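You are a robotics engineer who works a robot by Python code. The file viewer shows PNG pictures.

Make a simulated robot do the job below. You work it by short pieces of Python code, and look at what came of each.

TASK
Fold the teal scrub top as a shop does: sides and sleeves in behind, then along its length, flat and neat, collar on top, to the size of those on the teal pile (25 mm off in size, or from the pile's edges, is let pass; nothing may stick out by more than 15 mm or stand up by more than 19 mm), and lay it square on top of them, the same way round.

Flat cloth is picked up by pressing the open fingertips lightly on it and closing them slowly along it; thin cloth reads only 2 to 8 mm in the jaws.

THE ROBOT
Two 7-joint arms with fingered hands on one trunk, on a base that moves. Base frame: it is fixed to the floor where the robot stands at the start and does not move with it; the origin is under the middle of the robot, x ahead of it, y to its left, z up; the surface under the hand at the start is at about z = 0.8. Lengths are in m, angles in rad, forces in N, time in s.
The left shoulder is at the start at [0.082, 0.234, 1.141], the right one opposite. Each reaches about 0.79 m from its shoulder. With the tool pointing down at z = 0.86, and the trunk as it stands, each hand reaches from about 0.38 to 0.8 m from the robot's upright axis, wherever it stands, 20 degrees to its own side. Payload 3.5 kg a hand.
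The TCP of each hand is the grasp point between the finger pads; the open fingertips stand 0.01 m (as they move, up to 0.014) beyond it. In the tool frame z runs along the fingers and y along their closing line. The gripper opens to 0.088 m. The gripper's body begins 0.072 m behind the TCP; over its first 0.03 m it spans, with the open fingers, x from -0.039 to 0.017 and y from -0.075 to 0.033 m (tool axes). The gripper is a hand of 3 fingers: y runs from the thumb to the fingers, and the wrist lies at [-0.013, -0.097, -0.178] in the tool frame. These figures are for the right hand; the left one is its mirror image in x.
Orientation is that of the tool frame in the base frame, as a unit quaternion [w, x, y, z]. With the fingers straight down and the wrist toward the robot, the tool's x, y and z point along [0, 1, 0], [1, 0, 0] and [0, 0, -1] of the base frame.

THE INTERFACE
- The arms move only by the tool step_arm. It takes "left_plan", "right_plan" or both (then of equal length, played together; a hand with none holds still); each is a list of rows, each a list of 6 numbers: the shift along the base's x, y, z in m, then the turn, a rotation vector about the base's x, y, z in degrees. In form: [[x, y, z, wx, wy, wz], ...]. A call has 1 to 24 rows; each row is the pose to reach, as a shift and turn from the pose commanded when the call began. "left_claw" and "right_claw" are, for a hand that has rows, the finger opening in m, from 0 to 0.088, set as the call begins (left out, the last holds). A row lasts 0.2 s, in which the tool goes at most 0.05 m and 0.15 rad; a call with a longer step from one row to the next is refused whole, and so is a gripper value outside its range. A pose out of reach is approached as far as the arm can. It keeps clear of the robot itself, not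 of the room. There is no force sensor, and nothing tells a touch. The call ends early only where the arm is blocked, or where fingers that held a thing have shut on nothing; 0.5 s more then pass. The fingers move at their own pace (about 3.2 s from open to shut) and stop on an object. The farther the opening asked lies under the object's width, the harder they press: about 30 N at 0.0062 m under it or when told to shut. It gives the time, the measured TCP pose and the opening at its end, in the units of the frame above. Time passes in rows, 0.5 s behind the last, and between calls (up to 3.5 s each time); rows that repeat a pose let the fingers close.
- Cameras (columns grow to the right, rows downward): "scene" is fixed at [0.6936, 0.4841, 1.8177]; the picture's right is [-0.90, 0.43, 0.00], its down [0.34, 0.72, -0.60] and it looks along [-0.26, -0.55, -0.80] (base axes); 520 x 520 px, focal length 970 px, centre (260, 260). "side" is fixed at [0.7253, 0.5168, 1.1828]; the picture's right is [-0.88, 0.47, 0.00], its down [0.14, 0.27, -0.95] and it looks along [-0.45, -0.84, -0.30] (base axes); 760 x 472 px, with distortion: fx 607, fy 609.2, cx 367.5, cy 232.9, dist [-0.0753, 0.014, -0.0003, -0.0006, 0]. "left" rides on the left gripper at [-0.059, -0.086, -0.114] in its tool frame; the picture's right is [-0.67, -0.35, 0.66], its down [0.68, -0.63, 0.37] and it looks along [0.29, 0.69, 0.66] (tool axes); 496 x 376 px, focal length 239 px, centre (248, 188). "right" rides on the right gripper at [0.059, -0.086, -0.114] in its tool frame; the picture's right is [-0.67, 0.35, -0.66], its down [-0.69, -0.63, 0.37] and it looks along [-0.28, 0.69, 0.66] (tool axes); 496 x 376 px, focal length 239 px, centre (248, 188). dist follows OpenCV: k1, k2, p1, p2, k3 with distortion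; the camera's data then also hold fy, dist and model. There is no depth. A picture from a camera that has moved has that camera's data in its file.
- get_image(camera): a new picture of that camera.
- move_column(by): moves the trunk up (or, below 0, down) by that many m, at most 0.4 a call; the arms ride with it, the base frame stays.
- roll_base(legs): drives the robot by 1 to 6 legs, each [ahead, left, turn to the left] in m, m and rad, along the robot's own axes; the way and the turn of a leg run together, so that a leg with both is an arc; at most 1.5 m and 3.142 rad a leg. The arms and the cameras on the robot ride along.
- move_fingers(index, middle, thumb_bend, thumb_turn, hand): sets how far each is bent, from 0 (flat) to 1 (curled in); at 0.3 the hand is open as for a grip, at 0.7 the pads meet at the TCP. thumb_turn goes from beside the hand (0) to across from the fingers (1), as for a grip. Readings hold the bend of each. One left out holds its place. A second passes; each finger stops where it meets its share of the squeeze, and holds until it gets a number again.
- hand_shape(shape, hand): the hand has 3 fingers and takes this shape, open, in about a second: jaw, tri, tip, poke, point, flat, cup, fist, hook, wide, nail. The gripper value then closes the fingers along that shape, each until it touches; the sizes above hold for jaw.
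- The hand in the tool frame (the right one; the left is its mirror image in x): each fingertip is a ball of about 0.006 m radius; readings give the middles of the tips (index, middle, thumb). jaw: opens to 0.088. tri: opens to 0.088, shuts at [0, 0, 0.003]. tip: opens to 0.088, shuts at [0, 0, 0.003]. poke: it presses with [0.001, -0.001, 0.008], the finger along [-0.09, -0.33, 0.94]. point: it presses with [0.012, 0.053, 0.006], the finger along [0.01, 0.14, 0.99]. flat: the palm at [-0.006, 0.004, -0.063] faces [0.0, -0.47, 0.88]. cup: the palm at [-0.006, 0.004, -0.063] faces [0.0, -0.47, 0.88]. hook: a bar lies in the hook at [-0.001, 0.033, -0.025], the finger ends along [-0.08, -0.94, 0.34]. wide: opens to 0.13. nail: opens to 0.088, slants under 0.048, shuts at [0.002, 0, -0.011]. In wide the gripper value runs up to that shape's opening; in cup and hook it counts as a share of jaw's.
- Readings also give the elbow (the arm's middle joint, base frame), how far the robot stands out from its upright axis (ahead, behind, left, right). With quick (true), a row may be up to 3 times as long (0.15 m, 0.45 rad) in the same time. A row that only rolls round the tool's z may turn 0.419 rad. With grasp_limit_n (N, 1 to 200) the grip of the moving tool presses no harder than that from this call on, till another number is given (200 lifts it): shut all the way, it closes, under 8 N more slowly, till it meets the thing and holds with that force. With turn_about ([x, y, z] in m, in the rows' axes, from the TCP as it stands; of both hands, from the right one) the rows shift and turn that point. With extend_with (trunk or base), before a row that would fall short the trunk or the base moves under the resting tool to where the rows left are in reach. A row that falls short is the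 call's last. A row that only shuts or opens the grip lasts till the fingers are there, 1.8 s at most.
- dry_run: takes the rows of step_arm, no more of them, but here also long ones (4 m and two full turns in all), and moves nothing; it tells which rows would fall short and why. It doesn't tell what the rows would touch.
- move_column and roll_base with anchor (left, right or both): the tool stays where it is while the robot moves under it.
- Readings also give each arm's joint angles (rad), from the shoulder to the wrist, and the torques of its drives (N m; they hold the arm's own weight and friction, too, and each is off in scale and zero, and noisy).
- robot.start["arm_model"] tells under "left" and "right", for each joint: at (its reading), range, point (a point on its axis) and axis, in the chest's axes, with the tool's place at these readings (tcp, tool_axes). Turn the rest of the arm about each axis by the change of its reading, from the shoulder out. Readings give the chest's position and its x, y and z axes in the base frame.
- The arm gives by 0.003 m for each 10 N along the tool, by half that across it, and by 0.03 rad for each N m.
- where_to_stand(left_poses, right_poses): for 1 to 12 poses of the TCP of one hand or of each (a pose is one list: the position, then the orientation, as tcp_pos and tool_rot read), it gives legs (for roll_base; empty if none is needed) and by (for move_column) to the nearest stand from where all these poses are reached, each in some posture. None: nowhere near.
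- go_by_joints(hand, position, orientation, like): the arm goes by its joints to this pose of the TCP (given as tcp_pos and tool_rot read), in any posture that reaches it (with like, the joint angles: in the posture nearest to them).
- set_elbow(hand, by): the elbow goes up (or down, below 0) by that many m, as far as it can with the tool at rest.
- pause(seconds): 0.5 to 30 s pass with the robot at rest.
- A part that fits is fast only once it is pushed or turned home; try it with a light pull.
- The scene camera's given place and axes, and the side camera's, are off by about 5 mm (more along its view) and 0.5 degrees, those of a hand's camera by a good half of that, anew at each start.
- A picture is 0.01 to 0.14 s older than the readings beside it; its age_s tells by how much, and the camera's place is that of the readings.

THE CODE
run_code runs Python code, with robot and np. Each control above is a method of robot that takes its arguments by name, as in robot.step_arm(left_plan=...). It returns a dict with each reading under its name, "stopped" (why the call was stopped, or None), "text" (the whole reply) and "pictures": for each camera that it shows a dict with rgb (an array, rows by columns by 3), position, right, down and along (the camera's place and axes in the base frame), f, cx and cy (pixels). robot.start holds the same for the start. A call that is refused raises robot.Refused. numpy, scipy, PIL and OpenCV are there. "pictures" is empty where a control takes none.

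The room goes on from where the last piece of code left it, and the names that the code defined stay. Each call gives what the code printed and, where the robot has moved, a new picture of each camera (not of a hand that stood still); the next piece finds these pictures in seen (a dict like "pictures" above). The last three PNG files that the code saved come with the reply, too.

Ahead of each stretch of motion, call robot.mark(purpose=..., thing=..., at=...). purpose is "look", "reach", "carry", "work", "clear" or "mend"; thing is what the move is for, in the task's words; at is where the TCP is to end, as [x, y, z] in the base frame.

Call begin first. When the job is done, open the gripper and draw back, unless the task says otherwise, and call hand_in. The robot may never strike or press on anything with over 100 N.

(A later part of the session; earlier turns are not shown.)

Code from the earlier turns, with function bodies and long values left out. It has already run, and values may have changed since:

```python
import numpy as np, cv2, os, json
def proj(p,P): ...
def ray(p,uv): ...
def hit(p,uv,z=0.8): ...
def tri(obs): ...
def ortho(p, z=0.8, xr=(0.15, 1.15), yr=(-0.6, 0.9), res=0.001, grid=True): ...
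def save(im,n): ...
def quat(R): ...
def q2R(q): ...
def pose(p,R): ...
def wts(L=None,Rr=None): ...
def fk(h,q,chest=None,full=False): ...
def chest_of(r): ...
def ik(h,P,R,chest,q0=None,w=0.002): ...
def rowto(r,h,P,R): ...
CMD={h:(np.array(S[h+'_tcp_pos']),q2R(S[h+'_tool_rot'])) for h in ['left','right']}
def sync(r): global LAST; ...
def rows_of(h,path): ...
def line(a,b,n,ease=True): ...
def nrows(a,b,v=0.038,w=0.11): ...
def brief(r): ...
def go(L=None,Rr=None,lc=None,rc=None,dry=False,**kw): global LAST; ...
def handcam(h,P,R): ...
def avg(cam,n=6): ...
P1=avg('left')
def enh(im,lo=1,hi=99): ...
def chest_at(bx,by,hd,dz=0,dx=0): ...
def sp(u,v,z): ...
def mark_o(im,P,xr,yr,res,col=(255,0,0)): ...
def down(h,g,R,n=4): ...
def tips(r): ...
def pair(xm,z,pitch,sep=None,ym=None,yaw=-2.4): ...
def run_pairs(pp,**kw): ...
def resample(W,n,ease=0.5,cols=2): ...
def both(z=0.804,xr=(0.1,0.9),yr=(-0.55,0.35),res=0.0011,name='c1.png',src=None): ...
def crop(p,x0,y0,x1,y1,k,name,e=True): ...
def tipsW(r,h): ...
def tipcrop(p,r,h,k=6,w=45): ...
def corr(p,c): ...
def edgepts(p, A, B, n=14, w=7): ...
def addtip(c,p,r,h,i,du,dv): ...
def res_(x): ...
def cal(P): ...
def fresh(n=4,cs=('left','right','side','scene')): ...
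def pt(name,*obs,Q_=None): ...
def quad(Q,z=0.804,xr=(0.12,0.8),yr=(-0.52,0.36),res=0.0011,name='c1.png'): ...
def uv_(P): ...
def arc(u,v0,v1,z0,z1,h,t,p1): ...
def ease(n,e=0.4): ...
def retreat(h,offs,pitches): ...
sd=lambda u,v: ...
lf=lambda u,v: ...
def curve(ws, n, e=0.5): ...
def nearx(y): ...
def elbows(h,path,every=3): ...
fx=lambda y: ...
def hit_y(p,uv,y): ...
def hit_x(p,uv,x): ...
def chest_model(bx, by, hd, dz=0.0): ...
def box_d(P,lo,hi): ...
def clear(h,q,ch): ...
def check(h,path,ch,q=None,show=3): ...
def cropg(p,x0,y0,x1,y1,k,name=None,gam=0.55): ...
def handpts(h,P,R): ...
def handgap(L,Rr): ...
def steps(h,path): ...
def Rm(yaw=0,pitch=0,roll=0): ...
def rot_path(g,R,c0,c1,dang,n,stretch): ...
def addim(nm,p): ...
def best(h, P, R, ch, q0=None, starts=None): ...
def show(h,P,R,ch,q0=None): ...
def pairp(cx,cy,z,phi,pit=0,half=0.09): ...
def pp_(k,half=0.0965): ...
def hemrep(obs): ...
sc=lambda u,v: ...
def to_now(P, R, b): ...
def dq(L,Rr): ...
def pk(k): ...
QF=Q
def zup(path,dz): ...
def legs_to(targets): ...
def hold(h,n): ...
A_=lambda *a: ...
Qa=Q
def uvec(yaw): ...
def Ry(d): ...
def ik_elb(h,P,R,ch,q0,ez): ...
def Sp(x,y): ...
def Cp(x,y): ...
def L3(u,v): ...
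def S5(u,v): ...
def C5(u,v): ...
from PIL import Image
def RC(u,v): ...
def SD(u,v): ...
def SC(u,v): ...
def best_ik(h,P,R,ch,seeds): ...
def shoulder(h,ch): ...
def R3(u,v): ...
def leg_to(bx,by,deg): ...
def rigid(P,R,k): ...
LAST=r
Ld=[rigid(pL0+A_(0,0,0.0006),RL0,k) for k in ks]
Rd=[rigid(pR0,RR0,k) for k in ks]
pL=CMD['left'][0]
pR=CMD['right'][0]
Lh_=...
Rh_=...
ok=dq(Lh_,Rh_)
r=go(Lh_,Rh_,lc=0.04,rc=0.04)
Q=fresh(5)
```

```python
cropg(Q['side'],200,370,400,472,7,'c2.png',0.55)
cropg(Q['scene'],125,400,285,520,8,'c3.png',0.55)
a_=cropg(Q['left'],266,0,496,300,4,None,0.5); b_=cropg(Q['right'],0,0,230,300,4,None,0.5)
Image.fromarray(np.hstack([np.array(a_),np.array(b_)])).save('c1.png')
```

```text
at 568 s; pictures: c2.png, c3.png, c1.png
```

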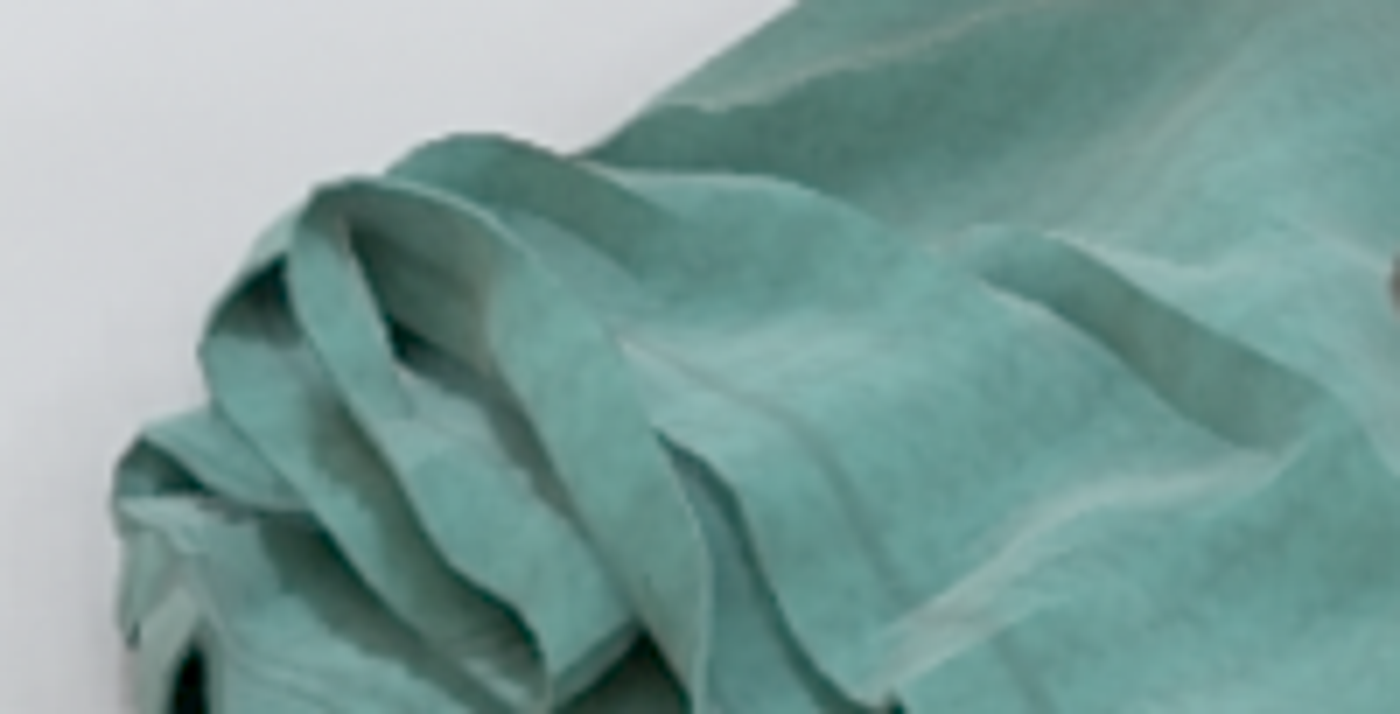

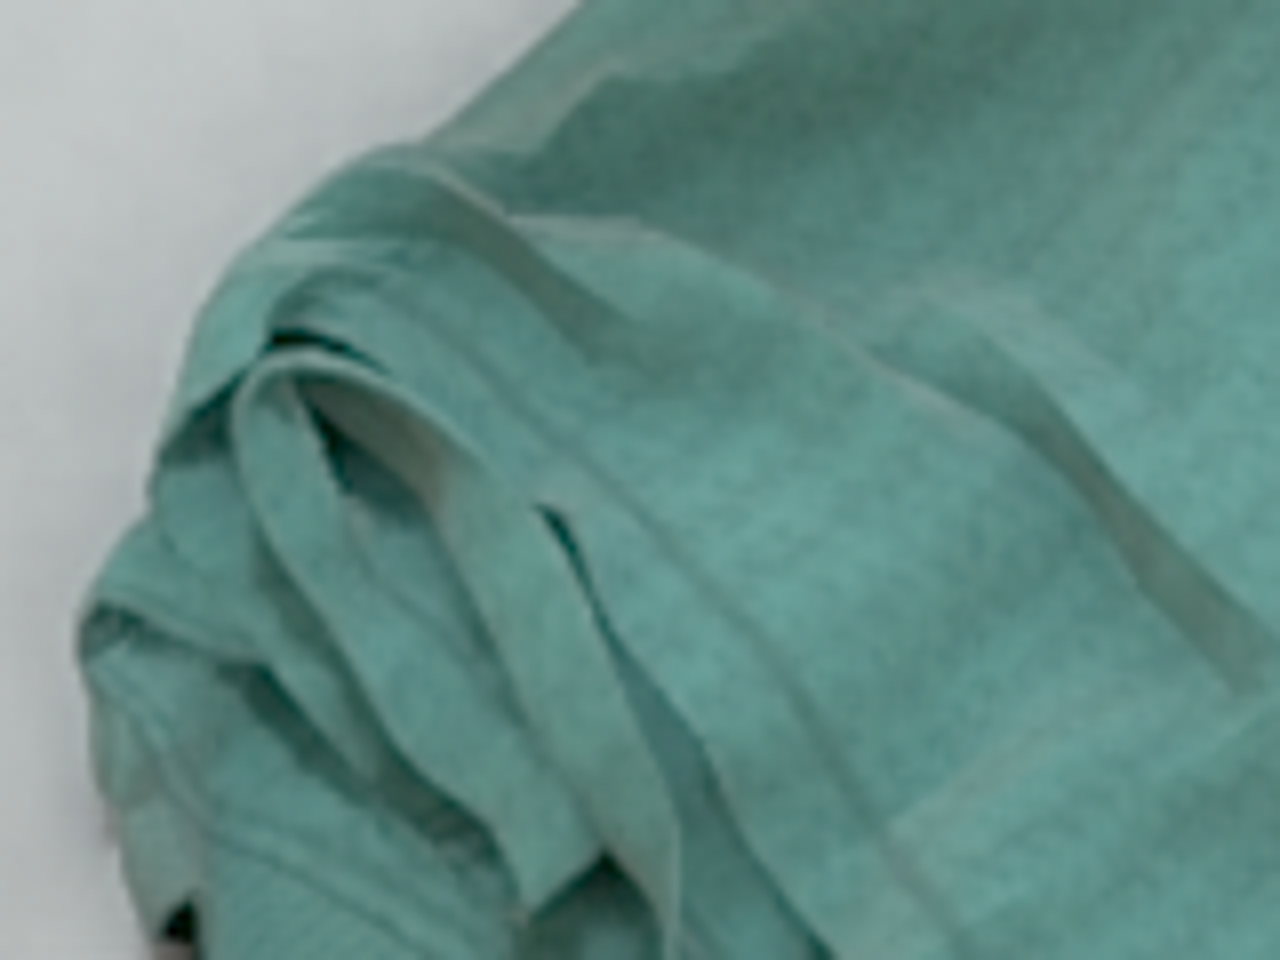

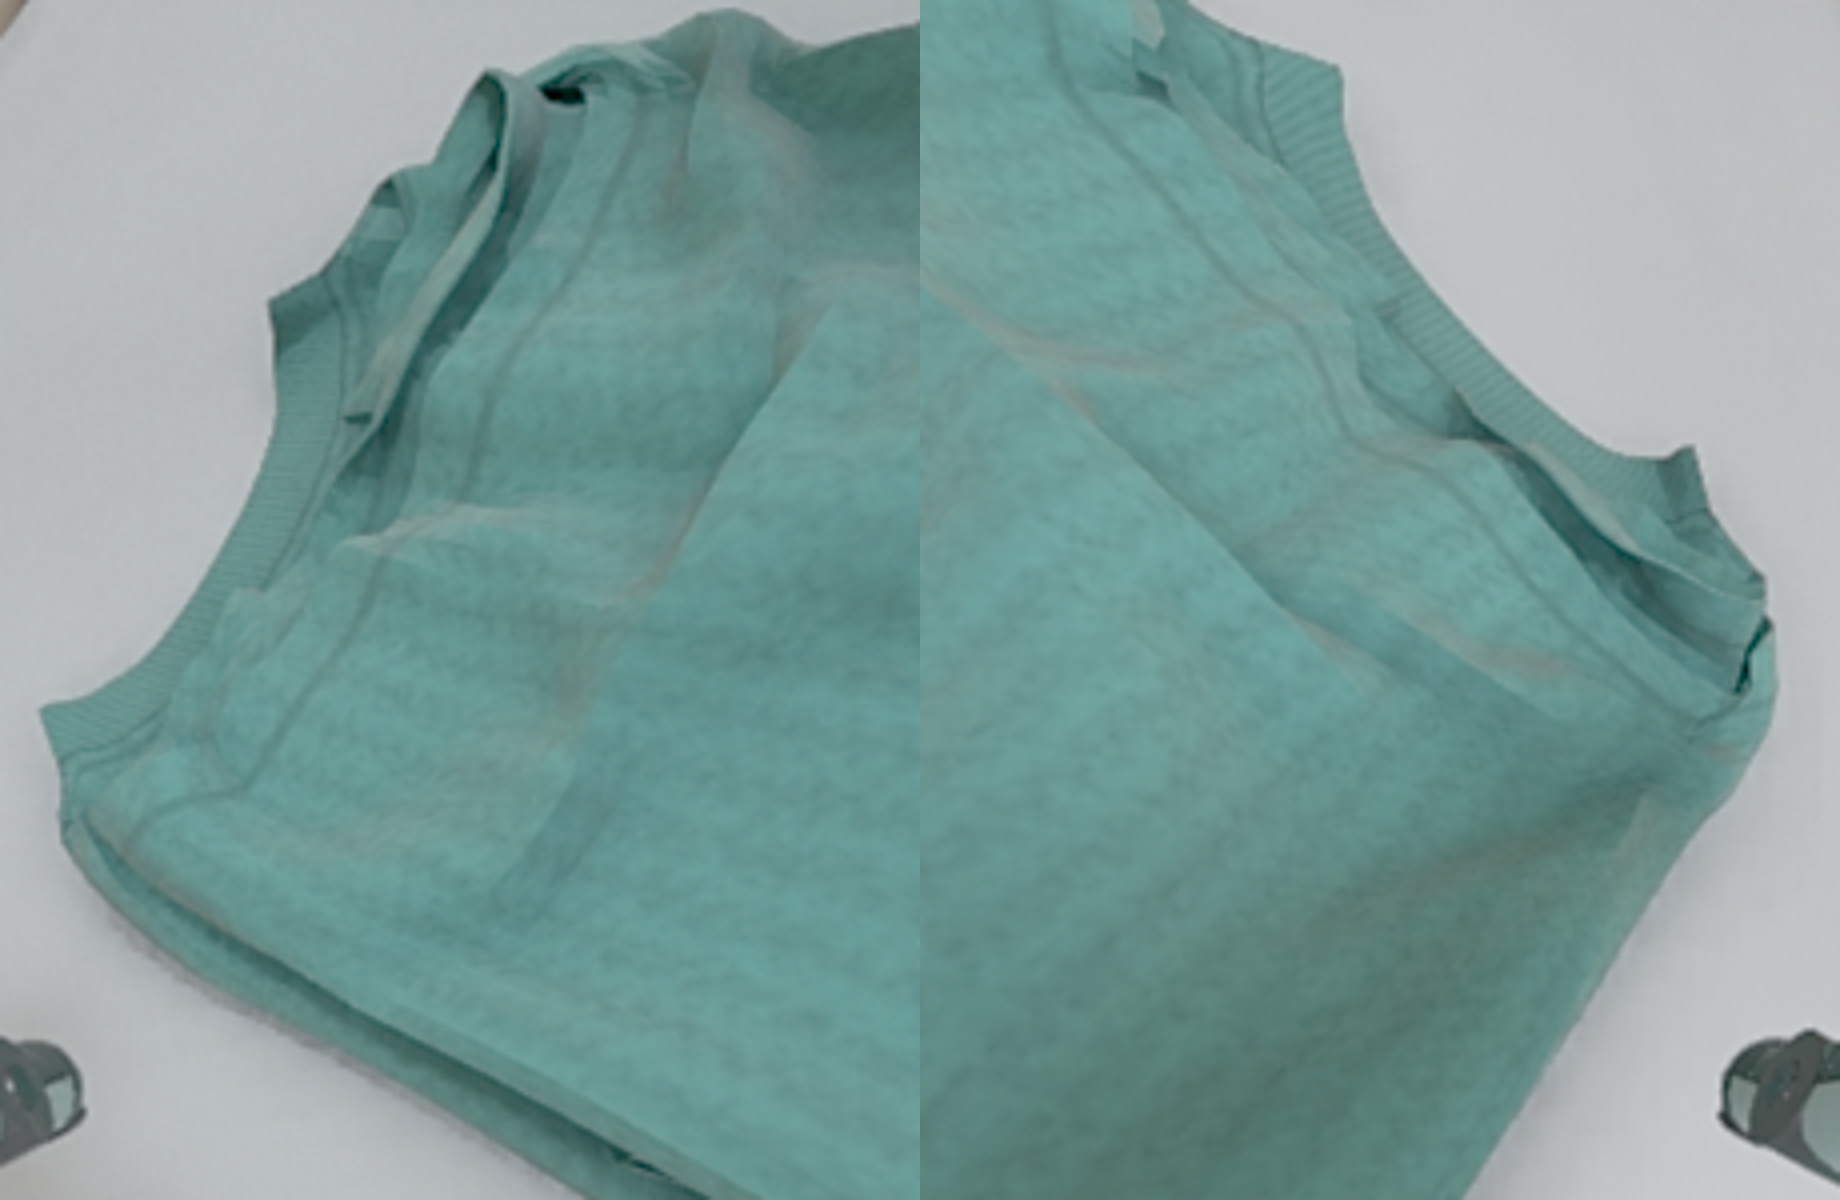

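```python
def LL(u,v): return ('left',(266+u/4,v/4))
def RR_(u,v): return ('right',((u-920)/4,v/4))
def SD(u,v): return ('side',(200+u/7,370+v/7))
def SC(u,v): return ('scene',(125+u/8,400+v/8))
pt('L collar tip',LL(40,708),RR_(1340,65))
pt('L collar base',LL(58,760),RR_(1262,42))
pt('R collar tip',LL(268,300),RR_(1692,445))
pt('R collar base',LL(335,268),RR_(1710,512))
pt('R shoulder corner',LL(392,178),SD(115,470),SC(82,625))
pt('R back hem loop',LL(495,68),SD(330,183),SC(265,362))
pt('R front hem loop',LL(548,92),RR_(1742,690),SC(272,340))
pt('R flap corner',LL(348,415),SD(548,690),SC(528,915))
pt('front hem kink',LL(340,545),RR_(1345,320))
pt('front hem R',SD(655,430),SC(540,508))
pt('L flap corner',LL(232,590),RR_(1385,305))
pt('ridge top',SD(470,133),SC(400,150),LL(735,10))
pt('flap front ply crease',SD(203,345),SC(150,485))
for nm,o,z in [('L shoulder corner',LL(62,825),0.81),('L hem corner',LL(88,815),0.828),('L hem stitch',LL(130,835),0.83),('L hem stitch2',LL(245,790),0.82),('L low edge',LL(130,920),0.806),('L low edge',LL(400,1080),0.806),('L up edge',LL(400,1030),0.822)]:
    print(nm,np.round(hit(Q[o[0]],o[1],z),4))
```

```text
L collar tip [0.5991 0.1913 0.8201] [0.0001 0.0001]
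L collar base [0.5835 0.199  0.8169] [0.0001 0.0001]
R collar tip [0.6259 0.0601 0.8263] [0.0002 0.0002]
R collar base [0.6229 0.0414 0.8182] [0.0015 0.0015]
R shoulder corner [0.6218 0.0154 0.8223] [0.0008 0.0025 0.0023]
R back hem loop [0.5872 0.0054 0.8512] [0.0026 0.0016 0.0021]
R front hem loop [ 0.5846 -0.0082  0.8303] [0.0054 0.0034 0.0034]
R flap corner [0.5825 0.078  0.8171] [0.0011 0.0023 0.0026]
front hem kink [0.5505 0.1123 0.8247] [0.0007 0.0007]
front hem R [0.5516 0.0215 0.8095] [0.0032 0.0032]
L flap corner [0.5813 0.1311 0.8044] [0.0029 0.0029]
ridge top [ 0.557  -0.0246  0.8343] [0.0016 0.003  0.0028]
flap front ply crease [0.6061 0.0036 0.8305] [0.0018 0.0018]
L shoulder corner [0.5726 0.2127 0.81  ]
L hem corner [0.5539 0.2022 0.828 ]
L hem stitch [0.5385 0.1978 0.83  ]
L hem stitch2 [0.5291 0.172  0.82  ]
L low edge [0.5378 0.2175 0.806 ]
L low edge [0.4653 0.198  0.806 ]
L up edge [0.4668 0.1888 0.822 ]
at 568 s; pictures: none, as the robot has not moved
```

```python
from PIL import ImageDraw
ims=[]
for z in [0.80,0.83,0.86]:
    row=[]
    for c in ['scene','side']:
        im=ortho(Q[c],z,(-0.3,0.25),(-0.3,0.25),0.0012)
        row.append(np.array(im))
    ims.append(np.vstack(row))
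Image.fromarray(np.hstack(ims)).save('c1.png')
print(LAST['robot x, y, heading'],LAST['stands out'])
```

```text
[-0.0787, -0.0103, -0.051] [0.64, 0.24, 0.53, 0.39]
at 568 s; pictures: c1.png
```

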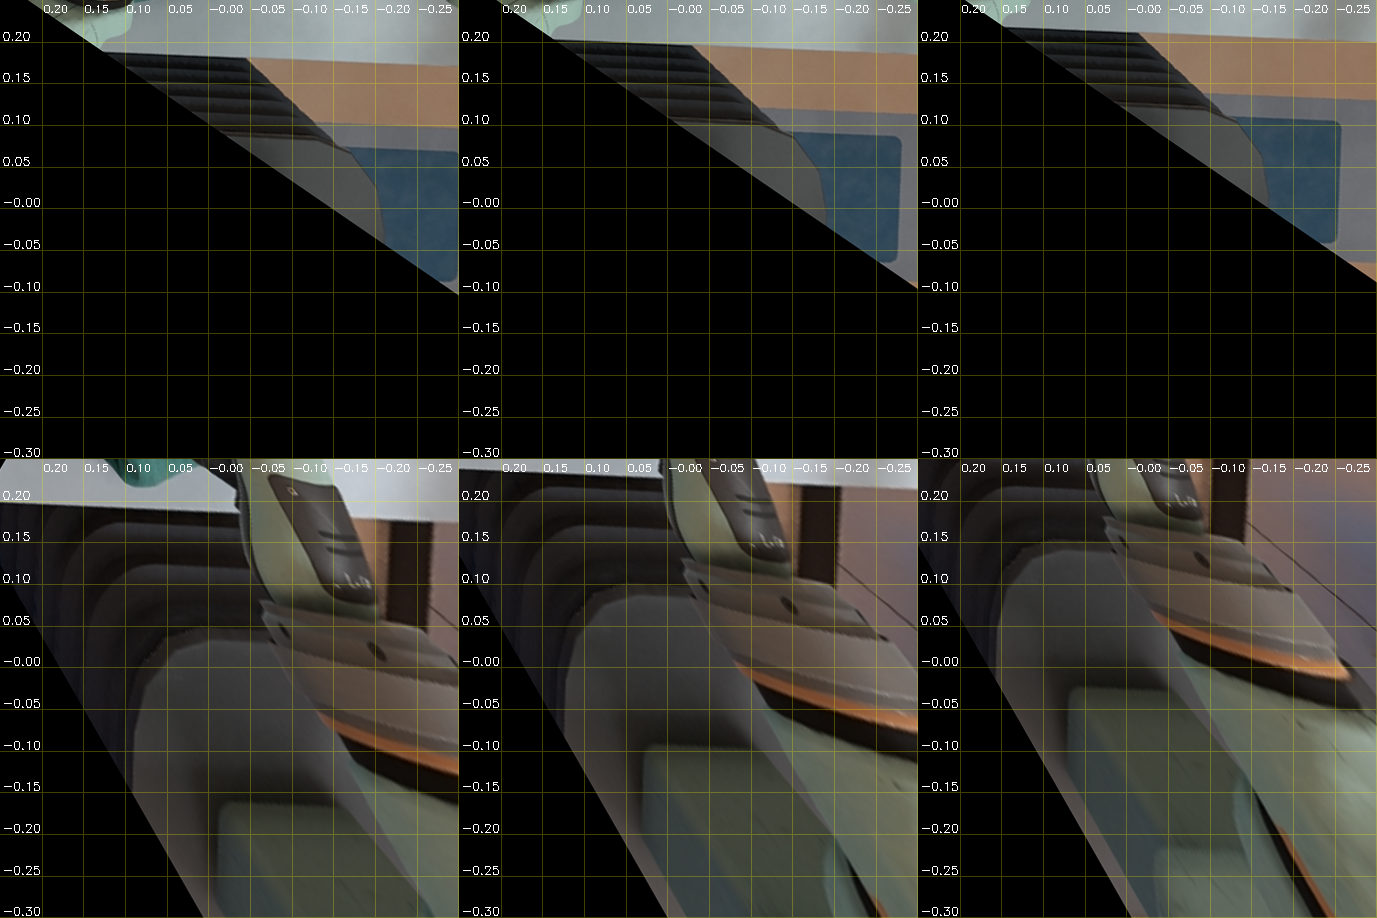

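```python
S_=robot.start['pictures']
ims=[]
for z in [0.80,0.85,0.88]:
    row=[]
    for c in ['scene','side']:
        p=dict(Q[c]); p['rgb']=S_[c]['rgb']
        im=ortho(p,z,(-0.2,0.35),(-0.3,0.25),0.0012)
        row.append(np.array(im))
    ims.append(np.vstack(row))
Image.fromarray(np.hstack(ims)).save('c1.png')
Image.fromarray(np.hstack([S_['side']['rgb'],np.clip(Q['side']['rgb'],0,255).astype(np.uint8)])).save('c2.png')
print(robot.start['stands out'],robot.start['chest position'],robot.start['trunk travel left (down, up)'])
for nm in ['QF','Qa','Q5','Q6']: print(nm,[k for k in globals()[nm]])
```

```text
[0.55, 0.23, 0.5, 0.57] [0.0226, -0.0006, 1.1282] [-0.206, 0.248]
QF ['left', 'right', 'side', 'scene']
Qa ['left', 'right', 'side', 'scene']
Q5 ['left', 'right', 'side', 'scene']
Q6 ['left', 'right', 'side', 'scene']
at 568 s; pictures: c1.png, c2.png
```

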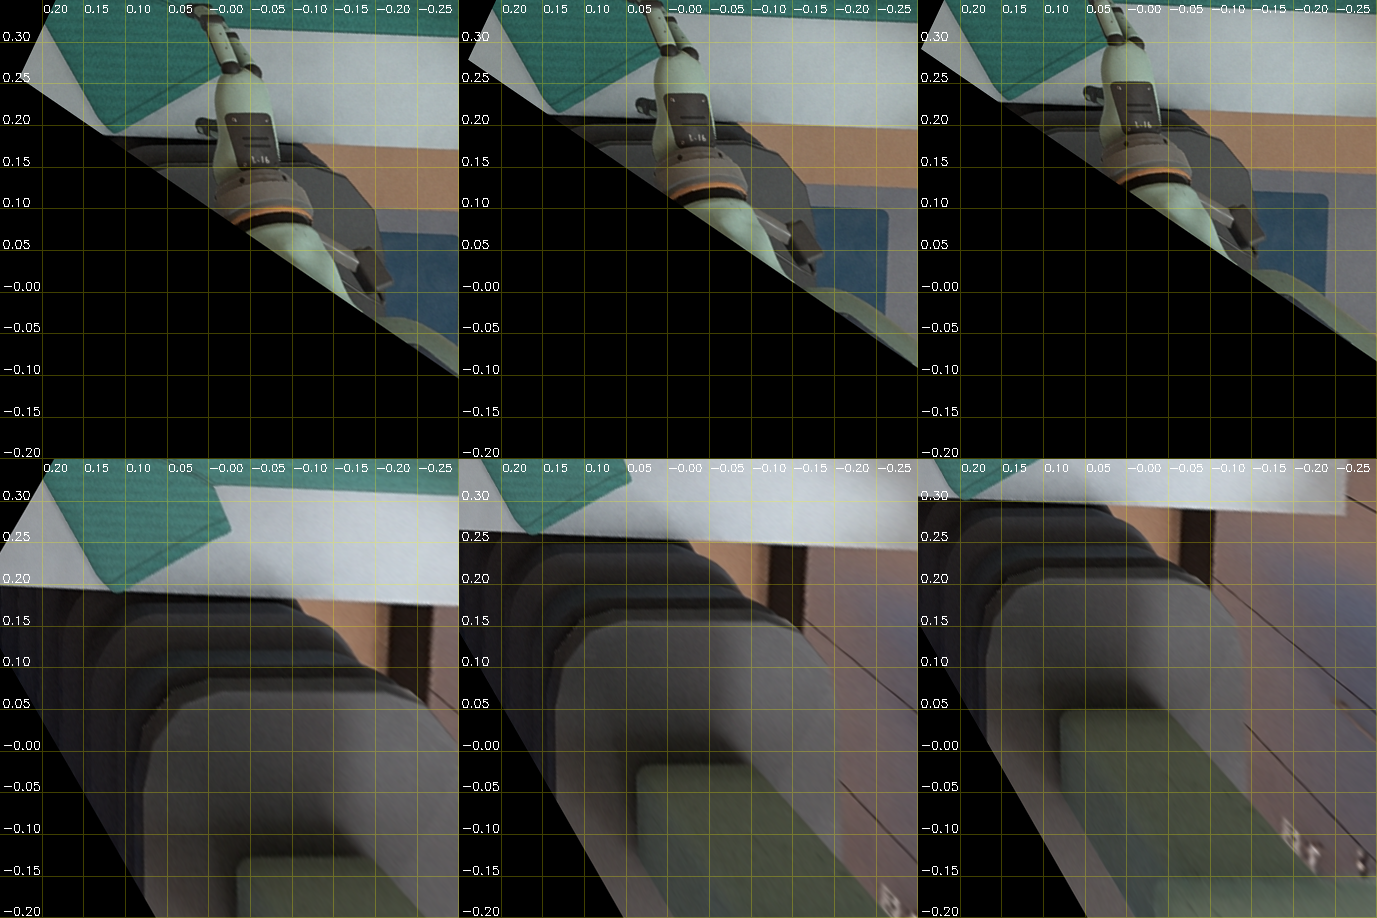

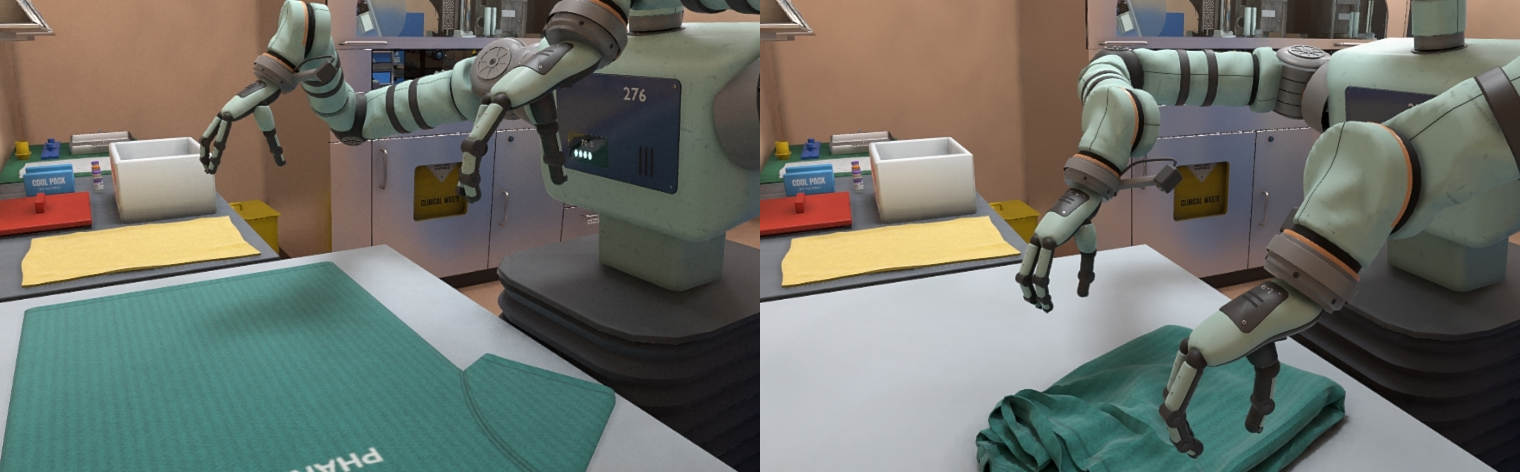

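```python
for nm,p in [('P1',P1),('QF r',QF['right']),('Qa r',Qa['right']),('now l',Q['left'])]:
    print(nm,np.round(proj(p,A_(0.7253,0.5168,1.1828)),0))
uu=uvec(17); vv_=uvec(107)
def ST(s,t,z): return np.array([s*uu[0]+t*vv_[0],s*uu[1]+t*vv_[1],z])
B1=(-0.055,0.04,20)
chB=chest_model(B1[0],B1[1],np.radians(B1[2]),-0.02)
gL_=(ST(0.582,0.018,0.815),Rm(9,-8)); gR_=(ST(0.578,-0.152,0.815),Rm(25,-8))
print(gL_[0],gR_[0])
def PAIR(cx,cy,z,phi,pit,yl,yr,half=0.086):
    v=uvec(phi+90)
    return (A_(cx+half*v[0],cy+half*v[1],z),Rm(yl,pit)),(A_(cx-half*v[0],cy-half*v[1],z),Rm(yr,pit))
K=[(0.545,0.10,0.90,17,5,9,25),(0.50,0.115,1.02,15,25,8,26),(0.49,0.19,1.125,10,42,8,28),(0.55,0.36,1.145,2,52,12,33),(0.648,0.481,1.13,-1.5,58,18,40),(0.625,0.482,1.06,-1.5,54,17,38),(0.53,0.484,0.95,-1.5,42,12,32),(0.405,0.487,0.835,-1.5,28,5,25)]
KL=[gL_]+[PAIR(*k)[0] for k in K]; KR=[gR_]+[PAIR(*k)[1] for k in K]
PL_=curve(KL,48,0.2); PR_=curve(KR,48,0.2)
pre_l=line(CMD['left'],gL_,5); pre_r=line(CMD['right'],gR_,5)
check('left',pre_l+PL_,chB,show=4); check('right',pre_r+PR_,chB,show=4); handgap(PL_[::4],PR_[::4])
```

```text
Traceback (most recent call last):
  File "code224", line 3, in <module>
    print(nm,np.round(proj(p,A_(0.7253,0.5168,1.1828)),0))
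             ~~~~~~~~^^^^^^^^^^^^^^^^^^^^^^^^^^^^^^^^^^^^
ValueError: setting an array element with a sequence. The requested array has an inhomogeneous shape after 1 dimensions. The detected shape was (2,) + inhomogeneous part.
at 568 s; pictures: none, as the robot has not moved
```

```python
for nm,p in [('P1',P1),('QF r',QF['right']),('Qa r',Qa['right']),('now l',Q['left'])]:
    print(nm,proj(p,A_(0.7253,0.5168,1.1828)))
uu=uvec(17); vv_=uvec(107)
def ST(s,t,z): return np.array([s*uu[0]+t*vv_[0],s*uu[1]+t*vv_[1],z])
B1=(-0.055,0.04,20)
chB=chest_model(B1[0],B1[1],np.radians(B1[2]),-0.02)
gL_=(ST(0.582,0.018,0.815),Rm(9,-8)); gR_=(ST(0.578,-0.152,0.815),Rm(25,-8))
print(gL_[0],gR_[0])
def PAIR(cx,cy,z,phi,pit,yl,yr,half=0.086):
    v=uvec(phi+90)
    return (A_(cx+half*v[0],cy+half*v[1],z),Rm(yl,pit)),(A_(cx-half*v[0],cy-half*v[1],z),Rm(yr,pit))
K=[(0.545,0.10,0.90,17,5,9,25),(0.50,0.115,1.02,15,25,8,26),(0.49,0.19,1.125,10,42,8,28),(0.55,0.36,1.145,2,52,12,33),(0.648,0.481,1.13,-1.5,58,18,40),(0.625,0.482,1.06,-1.5,54,17,38),(0.53,0.484,0.95,-1.5,42,12,32),(0.405,0.487,0.835,-1.5,28,5,25)]
KL=[gL_]+[PAIR(*k)[0] for k in K]; KR=[gR_]+[PAIR(*k)[1] for k in K]
PL_=curve(KL,48,0.2); PR_=curve(KR,48,0.2)
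pre_l=line(CMD['left'],gL_,5); pre_r=line(CMD['right'],gR_,5)
check('left',pre_l+PL_,chB,show=4); check('right',pre_r+PR_,chB,show=4); handgap(PL_[::4],PR_[::4])
```

```text
P1 (array([193.35777487,  -2.54319994]), np.float64(0.27961541999999995))
QF r (array([463.88540673,  -4.04744343]), np.float64(0.6061593804546794))
Qa r (array([386.26627599, 106.51901323]), np.float64(0.6978789225837714))
now l (array([-312.00471568,  235.84710796]), np.float64(0.19610336046355425))
[0.55130668 0.18737382 0.815     ] [0.59718465 0.02363252 0.815     ]
   left [0.5  0.21 0.9 ] err 0.0 0.0 elb [0.22 0.4  1.21] clr [0.07 0.15 0.32 0.07] q [ 2.   0.6 -1.9  1.5  1.5 -0.8  1.4]
   left [0.55 0.19 0.82] err 0.0 0.0 elb [0.25 0.32 1.12] clr [0.07 0.07 0.4  0.04] q [ 1.8  0.2 -1.9  0.9  1.8 -1.   1.3]
   left [0.52 0.18 0.89] err 0.0 0.0 elb [0.23 0.35 1.2 ] clr [0.07 0.13 0.37 0.05] q [ 2.1  0.4 -2.   1.4  1.4 -0.9  1.8]
   left [0.49 0.19 0.97] err 0.0 0.0 elb [0.2  0.38 1.26] clr [0.08 0.19 0.34 0.06] q [ 2.2  0.6 -1.9  1.8  1.2 -1.1  2.2]
   left [0.48 0.21 1.05] err 0.0 0.0 elb [0.17 0.41 1.3 ] clr [0.08 0.25 0.31 0.07] q [ 2.3  0.7 -1.9  2.   1.1 -1.3  2.4]
   left [0.48 0.27 1.12] err 0.0 0.0 elb [0.12 0.46 1.31] clr [0.08 0.3  0.26 0.09] q [ 2.4  1.  -1.9  2.1  0.9 -1.3  2.4]
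   left [0.5  0.36 1.14] err 0.0 0.0 elb [0.09 0.5  1.29] clr [0.08 0.3  0.22 0.11] q [ 2.3  1.1 -2.   2.   0.6 -1.1  2.3]
   left [0.55 0.45 1.14] err 0.0 0.0 elb [0.09 0.52 1.26] clr [0.08 0.29 0.2  0.12] q [ 2.2  1.1 -2.   1.7  0.3 -0.8  2.3]
   left [0.63 0.54 1.14] err 0.0 0.0 elb [0.15 0.5  1.21] clr [0.07 0.27 0.2  0.11] q [ 2.   1.  -1.9  1.1 -0.  -0.5  2.4]
   left [0.64 0.57 1.09] err 0.0 0.0 elb [0.16 0.5  1.17] clr [0.07 0.23 0.18 0.11] q [ 1.8  0.9 -1.8  1.  -0.2 -0.5  2.5]
   left [0.59 0.57 1.01] err 0.0 0.0 elb [0.13 0.53 1.16] clr [0.06 0.16 0.18 0.12] q [ 1.7  1.  -1.8  1.2 -0.2 -0.6  2.5]
   left [0.53 0.57 0.94] err 0.0 0.0 elb [0.09 0.56 1.15] clr [0.06 0.12 0.16 0.14] q [ 1.7  1.2 -1.9  1.5 -0.3 -0.5  2.5]
   left [0.47 0.57 0.89] err 0.0 0.0 elb [0.05 0.57 1.14] clr [0.06 0.07 0.15 0.15] q [ 1.6  1.3 -1.9  1.6 -0.4 -0.5  2.6]
   left [0.41 0.57 0.84] err 0.0 0.0 elb [0.02 0.58 1.13] clr [0.05 0.04 0.14 0.15] q [ 1.5  1.4 -1.9  1.7 -0.6 -0.4  2.6]
left worst clear (cab,tab,wall,body) [0.05 0.04 0.14 0.04] maxerr 0.0001
   right [ 0.51 -0.05  0.9 ] err 0.0 0.0 elb [ 0.33 -0.35  1.16] clr [0.46 0.15 0.8  0.16] q [ 1.5  1.5 -1.4  2.2  1.3 -1.2  1.6]
   right [0.6  0.02 0.82] err 0.0 0.0 elb [ 0.39 -0.25  1.1 ] clr [0.46 0.07 0.73 0.13] q [ 1.4  1.1 -1.5  1.5  1.4 -1.   1.2]
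   right [0.57 0.02 0.89] err 0.0 0.0 elb [ 0.37 -0.29  1.13] clr [0.46 0.13 0.74 0.14] q [ 1.5  1.3 -1.4  1.9  1.2 -1.1  1.4]
   right [0.54 0.02 0.96] err 0.0 0.0 elb [ 0.35 -0.32  1.16] clr [0.46 0.19 0.75 0.15] q [ 1.5  1.4 -1.3  2.2  1.1 -1.2  1.7]
   right [0.52 0.04 1.05] err 0.0 0.0 elb [ 0.34 -0.33  1.18] clr [0.46 0.24 0.74 0.15] q [ 1.6  1.5 -1.2  2.3  1.  -1.3  1.8]
   right [0.51 0.1  1.12] err 0.0 0.0 elb [ 0.37 -0.29  1.19] clr [0.46 0.24 0.7  0.14] q [ 1.7  1.3 -1.2  2.3  0.9 -1.5  2. ]
   right [0.52 0.19 1.14] err 0.0 0.0 elb [ 0.4  -0.21  1.18] clr [0.42 0.24 0.62 0.12] q [ 1.7  1.  -1.2  2.1  0.8 -1.5  2. ]
   right [0.56 0.28 1.14] err 0.0 0.0 elb [ 0.41 -0.13  1.17] clr [0.41 0.24 0.53 0.09] q [ 1.8  0.7 -1.3  1.7  0.5 -1.3  1.9]
   right [0.63 0.38 1.14] err 0.0 0.0 elb [ 0.38 -0.03  1.15] clr [0.44 0.24 0.44 0.06] q [ 1.8  0.4 -1.4  1.   0.2 -0.8  1.9]
   right [0.63 0.4  1.09] err 0.0 0.0 elb [ 0.37 -0.01  1.12] clr [0.43 0.22 0.43 0.05] q [ 1.8  0.3 -1.4  0.9  0.1 -0.7  1.9]
   right [0.58 0.4  1.01] err 0.0 0.0 elb [ 0.37 -0.01  1.09] clr [0.37 0.16 0.42 0.06] q [ 1.7  0.3 -1.4  1.1  0.2 -1.   1.9]
   right [0.52 0.4  0.94] err 0.0 0.0 elb [0.36 0.   1.05] clr [0.3  0.12 0.4  0.05] q [ 1.6  0.2 -1.3  1.2  0.3 -1.3  2. ]
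   right [0.46 0.4  0.88] err 0.0 0.0 elb [0.34 0.02 1.01] clr [0.25 0.07 0.39 0.04] q [ 1.5  0.1 -1.3  1.2  0.4 -1.5  2. ]
   right [0.4  0.4  0.84] err 0.0 0.0 elb [0.31 0.04 0.98] clr [0.19 0.04 0.38 0.03] q [ 1.4 -0.  -1.3  1.2  0.5 -1.7  2.1]
right worst clear (cab,tab,wall,body) [0.19 0.04 0.38 0.03] maxerr 0.0
hand gap [0.025 0.032 0.043 0.052 0.06  0.061 0.063 0.066 0.062 0.064 0.062 0.058]
at 568 s; pictures: none, as the robot has not moved
```

```python
print(proj(Q['right'],A_(0.7253,0.5168,1.1828)))
YL,YR=12,25
gL_=(ST(0.589,0.024,0.8152),Rm(YL,-9)); gR_=(ST(0.574,-0.160,0.8152),Rm(YR,-8.5))
Lg=curve([CMD['left'],(ST(0.565,0.04,0.875),Rm(5,-6)),(ST(0.590,0.024,0.843),Rm(YL,-9)),gL_],14,0.5)
Rg=curve([CMD['right'],(ST(0.485,-0.178,0.862),Rm(22,-6)),(ST(0.515,-0.167,0.843),Rm(YR,-8.5)),(ST(0.555,-0.162,0.839),Rm(YR,-8.5)),(ST(0.575,-0.160,0.833),Rm(YR,-8.5)),gR_],14,0.4)
print(dq(Lg,Rg)); print(steps('left',Lg),steps('right',Rg)); handgap(Lg[1::2],Rg[1::2])
check('left',Lg,chest_of(LAST),show=7); check('right',Rg,chest_of(LAST),show=7)
print(dq(Lg+[(gL_[0],Rm(YL,-22))],Rg+[(gR_[0],Rm(YR,-22))]))
print([np.round(x[0],3) for x in Rg])
```

```text
(array([  162.30180426, -1539.72019107]), np.float64(0.08913565223937156))
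every row is in reach
left 14 max step 0.014 0.043
right 14 max step 0.016 0.034
True True
hand gap [0.132 0.115 0.093 0.07  0.047 0.034 0.034]
   left [0.49 0.21 0.91] err 0.0 0.0 elb [0.23 0.42 1.23] clr [0.11 0.16 0.3  0.13] q [ 2.1  1.3 -2.1  2.   1.3 -0.8  1.5]
   left [0.54 0.2  0.87] err 0.0 0.0 elb [0.28 0.36 1.21] clr [0.11 0.12 0.36 0.11] q [ 2.   1.1 -2.1  1.7  1.5 -0.9  1.6]
   left [0.56 0.2  0.82] err 0.0 0.0 elb [0.3  0.33 1.17] clr [0.11 0.07 0.39 0.11] q [ 1.9  0.9 -2.1  1.5  1.6 -0.8  1.6]
left worst clear (cab,tab,wall,body) [0.11 0.07 0.3  0.11] maxerr 0.0
   right [ 0.5  -0.06  0.91] err 0.0 0.0 elb [ 0.29 -0.35  1.12] clr [0.54 0.16 0.81 0.1 ] q [ 1.7  0.7 -1.4  1.7  1.4 -1.3  1.4]
   right [ 0.55 -0.01  0.84] err 0.0 0.0 elb [ 0.3  -0.26  1.08] clr [0.54 0.1  0.76 0.07] q [ 1.6  0.4 -1.4  1.1  1.5 -1.2  0.9]
   right [0.6  0.01 0.82] err 0.0 0.0 elb [ 0.28 -0.14  1.06] clr [0.49 0.07 0.74 0.03] q [ 1.6 -0.  -1.2  0.2  1.7 -1.   0.4]
right worst clear (cab,tab,wall,body) [0.49 0.07 0.73 0.03] maxerr 0.0002
right hand would fall short: row 15 (row 15: the arm is stretched; short by 0.0 m and 0.244 rad; the last pose is in reach with the trunk moved by -0.1 m; with extend_wit
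[array([ 0.5  , -0.056,  0.906]), array([ 0.502, -0.051,  0.896]), array([ 0.505, -0.045,  0.885]), array([ 0.509, -0.038,  0.875]), array([ 0.514, -0.03 ,  0.865]), array([ 0.522, -0.023,  0.855]), array([ 0.533, -0.014,  0.846]), array([ 0.545, -0.007,  0.842]), array([ 0.559, -0.001,  0.841]), array([0.572, 0.005, 0.84 ]), array([0.586, 0.011, 0.838]), array([0.596, 0.015, 0.834]), array([0.597, 0.015, 0.826]), array([0.596, 0.015, 0.815])]
at 568 s; pictures: scene, side
```

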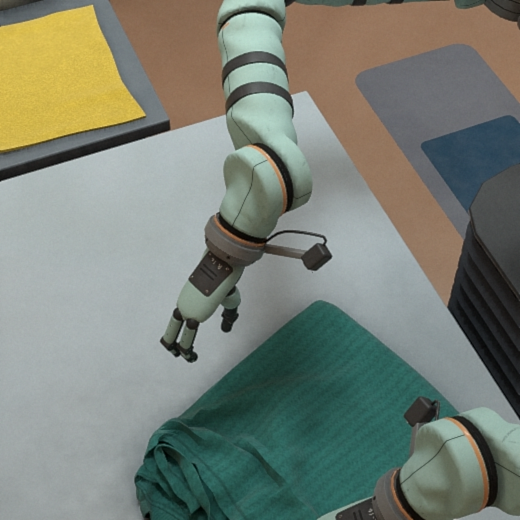

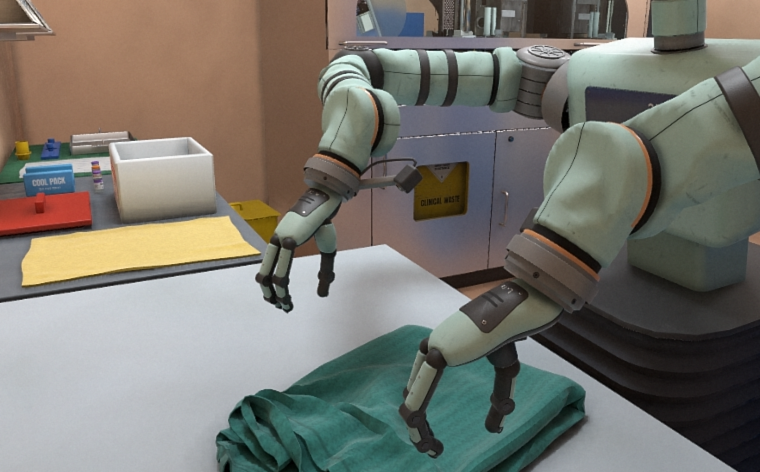

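```python
B2=(-0.048,0.045,16)
chB=chest_model(B2[0],B2[1],np.radians(B2[2]),-0.02)
cL=(gL_[0],Rm(YL,-19)); cR=(gR_[0],Rm(YR,-21))
K=[(0.545,0.105,0.90,17,2,10,26),(0.50,0.12,1.02,15,25,8,27),(0.485,0.19,1.125,10,42,8,29),(0.54,0.36,1.145,2,52,12,34),(0.64,0.481,1.13,-1.5,58,17,41),(0.618,0.482,1.06,-1.5,54,16,39),(0.525,0.484,0.95,-1.5,42,12,34),(0.40,0.487,0.835,-1.5,28,5,30),(0.33,0.489,0.835,-1.5,10,3,28)]
KL=[cL]+[PAIR(*k,half=0.092)[0] for k in K]; KR=[cR]+[PAIR(*k,half=0.092)[1] for k in K]
PL_=curve(KL,54,0.2); PR_=curve(KR,54,0.2)
check('left',Lg+[cL]+PL_,chB,show=5); check('right',Rg+[cR]+PR_,chB,show=5); handgap(PL_[::4],PR_[::4])
tl=[to_now(P,R,B2) for P,R in [gL_,cL]+KL[1:]]; tr=[to_now(P,R,B2) for P,R in [gR_,cR]+KR[1:]]
print(dq(tl,tr))
```

```text
left [0.49 0.21 0.91] err 0.0 0.0 elb [0.23 0.42 1.23] clr [0.07 0.16 0.3  0.08] q [ 2.1  0.7 -1.9  1.7  1.4 -0.8  1.5]
   left [0.52 0.21 0.88] err 0.0 0.0 elb [0.25 0.39 1.2 ] clr [0.07 0.14 0.33 0.07] q [ 2.   0.6 -1.9  1.5  1.6 -0.9  1.5]
   left [0.56 0.2  0.84] err 0.0 0.0 elb [0.27 0.34 1.15] clr [0.07 0.1  0.38 0.05] q [ 1.9  0.3 -1.9  1.1  1.8 -1.   1.5]
   left [0.55 0.19 0.83] err 0.0 0.0 elb [0.27 0.34 1.13] clr [0.07 0.09 0.38 0.05] q [ 1.8  0.3 -1.8  1.   1.9 -1.1  1.3]
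   left [0.52 0.19 0.9 ] err 0.0 0.0 elb [0.25 0.38 1.22] clr [0.07 0.15 0.34 0.06] q [ 2.1  0.5 -1.9  1.6  1.4 -1.   1.9]
   left [0.48 0.21 1.  ] err 0.0 0.0 elb [0.2  0.41 1.28] clr [0.08 0.22 0.31 0.08] q [ 2.3  0.8 -1.9  2.   1.1 -1.3  2.3]
   left [0.47 0.26 1.11] err 0.0 0.0 elb [0.14 0.46 1.31] clr [0.08 0.29 0.26 0.1 ] q [ 2.4  1.  -1.9  2.2  1.  -1.4  2.4]
   left [0.49 0.36 1.14] err 0.0 0.0 elb [0.09 0.52 1.28] clr [0.08 0.3  0.2  0.12] q [ 2.3  1.3 -2.   2.1  0.6 -1.2  2.3]
   left [0.55 0.47 1.14] err 0.0 0.0 elb [0.09 0.54 1.25] clr [0.07 0.29 0.18 0.13] q [ 2.2  1.3 -2.   1.8  0.3 -0.9  2.3]
   left [0.64 0.57 1.13] err 0.0 0.0 elb [0.16 0.52 1.2 ] clr [0.07 0.26 0.18 0.12] q [ 1.9  1.1 -1.9  1.2 -0.1 -0.5  2.4]
   left [0.61 0.57 1.04] err 0.0 0.0 elb [0.14 0.54 1.17] clr [0.06 0.18 0.17 0.13] q [ 1.8  1.2 -1.9  1.3 -0.2 -0.6  2.5]
   left [0.53 0.58 0.95] err 0.0 0.0 elb [0.09 0.57 1.16] clr [0.06 0.12 0.15 0.15] q [ 1.7  1.3 -1.9  1.6 -0.3 -0.6  2.6]
   left [0.45 0.58 0.86] err 0.0 0.0 elb [0.05 0.59 1.14] clr [0.05 0.05 0.13 0.16] q [ 1.5  1.4 -1.9  1.7 -0.5 -0.6  2.7]
   left [0.37 0.58 0.84] err 0.0 0.0 elb [0.01 0.59 1.17] clr [0.06 0.05 0.13 0.16] q [ 1.6  1.6 -2.1  1.8 -0.5 -0.3  2.5]
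   left [0.33 0.58 0.84] err 0.0 0.0 elb [0.01 0.58 1.2 ] clr [0.07 0.07 0.13 0.16] q [ 2.   1.6 -2.5  1.9 -0.3 -0.2  2.3]
left worst clear (cab,tab,wall,body) [0.05 0.04 0.13 0.05] maxerr 0.0001
   right [ 0.5  -0.06  0.91] err 0.0 0.0 elb [ 0.32 -0.36  1.16] clr [0.46 0.16 0.81 0.15] q [ 1.5  1.5 -1.4  2.2  1.3 -1.2  1.6]
   right [ 0.52 -0.02  0.85] err 0.0 0.0 elb [ 0.36 -0.32  1.13] clr [0.46 0.11 0.77 0.14] q [ 1.5  1.3 -1.5  2.   1.3 -1.1  1.4]
   right [0.59 0.01 0.84] err 0.0 0.0 elb [ 0.38 -0.27  1.11] clr [0.46 0.09 0.74 0.13] q [ 1.5  1.1 -1.4  1.6  1.5 -1.1  1.2]
   right [0.59 0.01 0.83] err 0.0 0.0 elb [ 0.39 -0.23  1.1 ] clr [0.46 0.09 0.73 0.12] q [ 1.5  0.9 -1.4  1.4  1.7 -1.2  1. ]
   right [0.57 0.02 0.89] err 0.0 0.0 elb [ 0.37 -0.29  1.13] clr [0.46 0.14 0.74 0.14] q [ 1.5  1.2 -1.4  1.8  1.3 -1.1  1.3]
   right [0.53 0.03 0.99] err 0.0 0.0 elb [ 0.34 -0.33  1.15] clr [0.46 0.21 0.75 0.15] q [ 1.5  1.3 -1.2  2.2  1.  -1.2  1.6]
   right [0.51 0.07 1.1 ] err 0.0 0.0 elb [ 0.35 -0.32  1.18] clr [0.46 0.24 0.72 0.14] q [ 1.6  1.3 -1.1  2.3  1.  -1.4  1.8]
   right [0.51 0.16 1.14] err 0.0 0.0 elb [ 0.39 -0.23  1.17] clr [0.43 0.24 0.64 0.12] q [ 1.7  1.  -1.1  2.1  0.8 -1.5  1.9]
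   right [0.55 0.28 1.14] err 0.0 0.0 elb [ 0.4  -0.13  1.16] clr [0.4  0.24 0.53 0.08] q [ 1.8  0.7 -1.2  1.7  0.5 -1.3  1.9]
   right [0.64 0.39 1.13] err 0.0 0.0 elb [ 0.37 -0.01  1.14] clr [0.44 0.24 0.44 0.05] q [ 1.8  0.3 -1.3  0.9  0.1 -0.6  1.8]
   right [0.6  0.39 1.04] err 0.0 0.0 elb [ 0.37 -0.02  1.09] clr [0.4  0.18 0.43 0.05] q [ 1.7  0.2 -1.3  1.   0.1 -0.8  1.9]
   right [0.52 0.39 0.95] err 0.0 0.0 elb [ 0.36 -0.01  1.05] clr [0.31 0.12 0.41 0.05] q [ 1.6  0.2 -1.3  1.2  0.3 -1.2  1.9]
   right [0.44 0.39 0.86] err 0.0 0.0 elb [0.33 0.01 1.  ] clr [0.24 0.05 0.4  0.04] q [ 1.4  0.  -1.3  1.2  0.4 -1.4  2. ]
   right [0.37 0.4  0.84] err 0.0 0.0 elb [0.3  0.03 0.98] clr [0.18 0.05 0.39 0.02] q [ 1.3 -0.1 -1.2  1.3  0.6 -1.7  1.9]
   right [0.33 0.4  0.84] err 0.0 0.0 elb [0.28 0.05 0.97] clr [0.16 0.07 0.37 0.01] q [ 1.3 -0.2 -1.1  1.2  0.7 -1.8  1.9]
right worst clear (cab,tab,wall,body) [0.16 0.04 0.37 0.01] maxerr 0.0
hand gap [0.029 0.04  0.054 0.066 0.078 0.083 0.082 0.081 0.077 0.077 0.078 0.08
 0.079 0.071]
every row is in reach
at 568 s; pictures: scene, side
```

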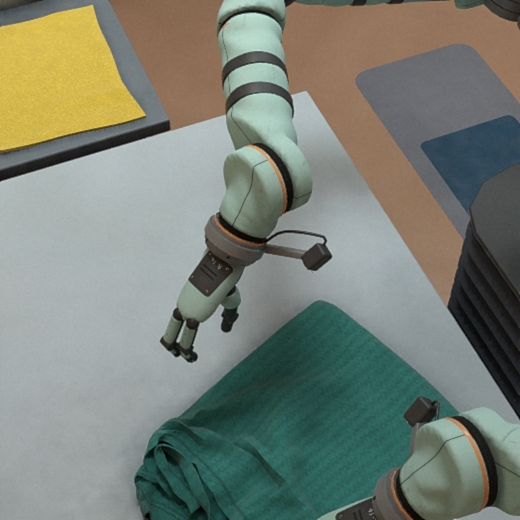

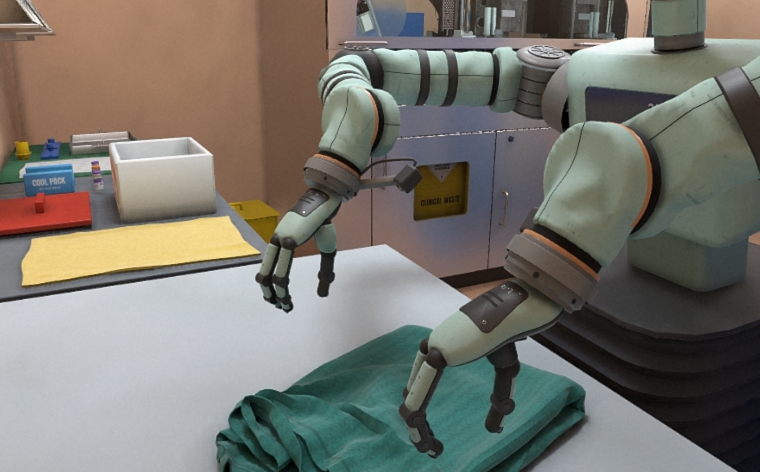

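```python
lg=leg_to(*B2); print(lg)
r=robot.roll_base(legs=[lg],anchor='both'); sync(r); brief(r)
print(CMD['left'][0],CMD['right'][0])
```

```text
[0.03696554030950562, 0.05167870801351912, 0.3302526803190927]
stopped: None t 571.8
  left [0.4896 0.2143 0.9152] w 0.0389 q [ 2.09  0.74 -1.95  1.75  1.4  -0.8   1.53] elb [0.224, 0.427, 1.236] tq [12.94, 3.53, 4.84, -2.73, 0.0, 0.06, -0.02]
  right [ 0.4998 -0.0605  0.9152] w 0.037 q [ 1.5   1.5  -1.4   2.24  1.3  -1.26  1.66] elb [0.3161, -0.364, 1.166] tq [9.0, 4.17, 6.17, -0.59, -0.22, -0.08, -0.09]
  base [-0.044, 0.0476, 0.278] chest [-0.0164, 0.0543, 1.1094] [0.9436, 0.2714, -0.1897] [-0.189, 0.266] [0.62, 0.24, 0.36, 0.57]
[0.4896 0.2143 0.9152] [ 0.4998 -0.0605  0.9152]
at 572 s; pictures: scene, side
```

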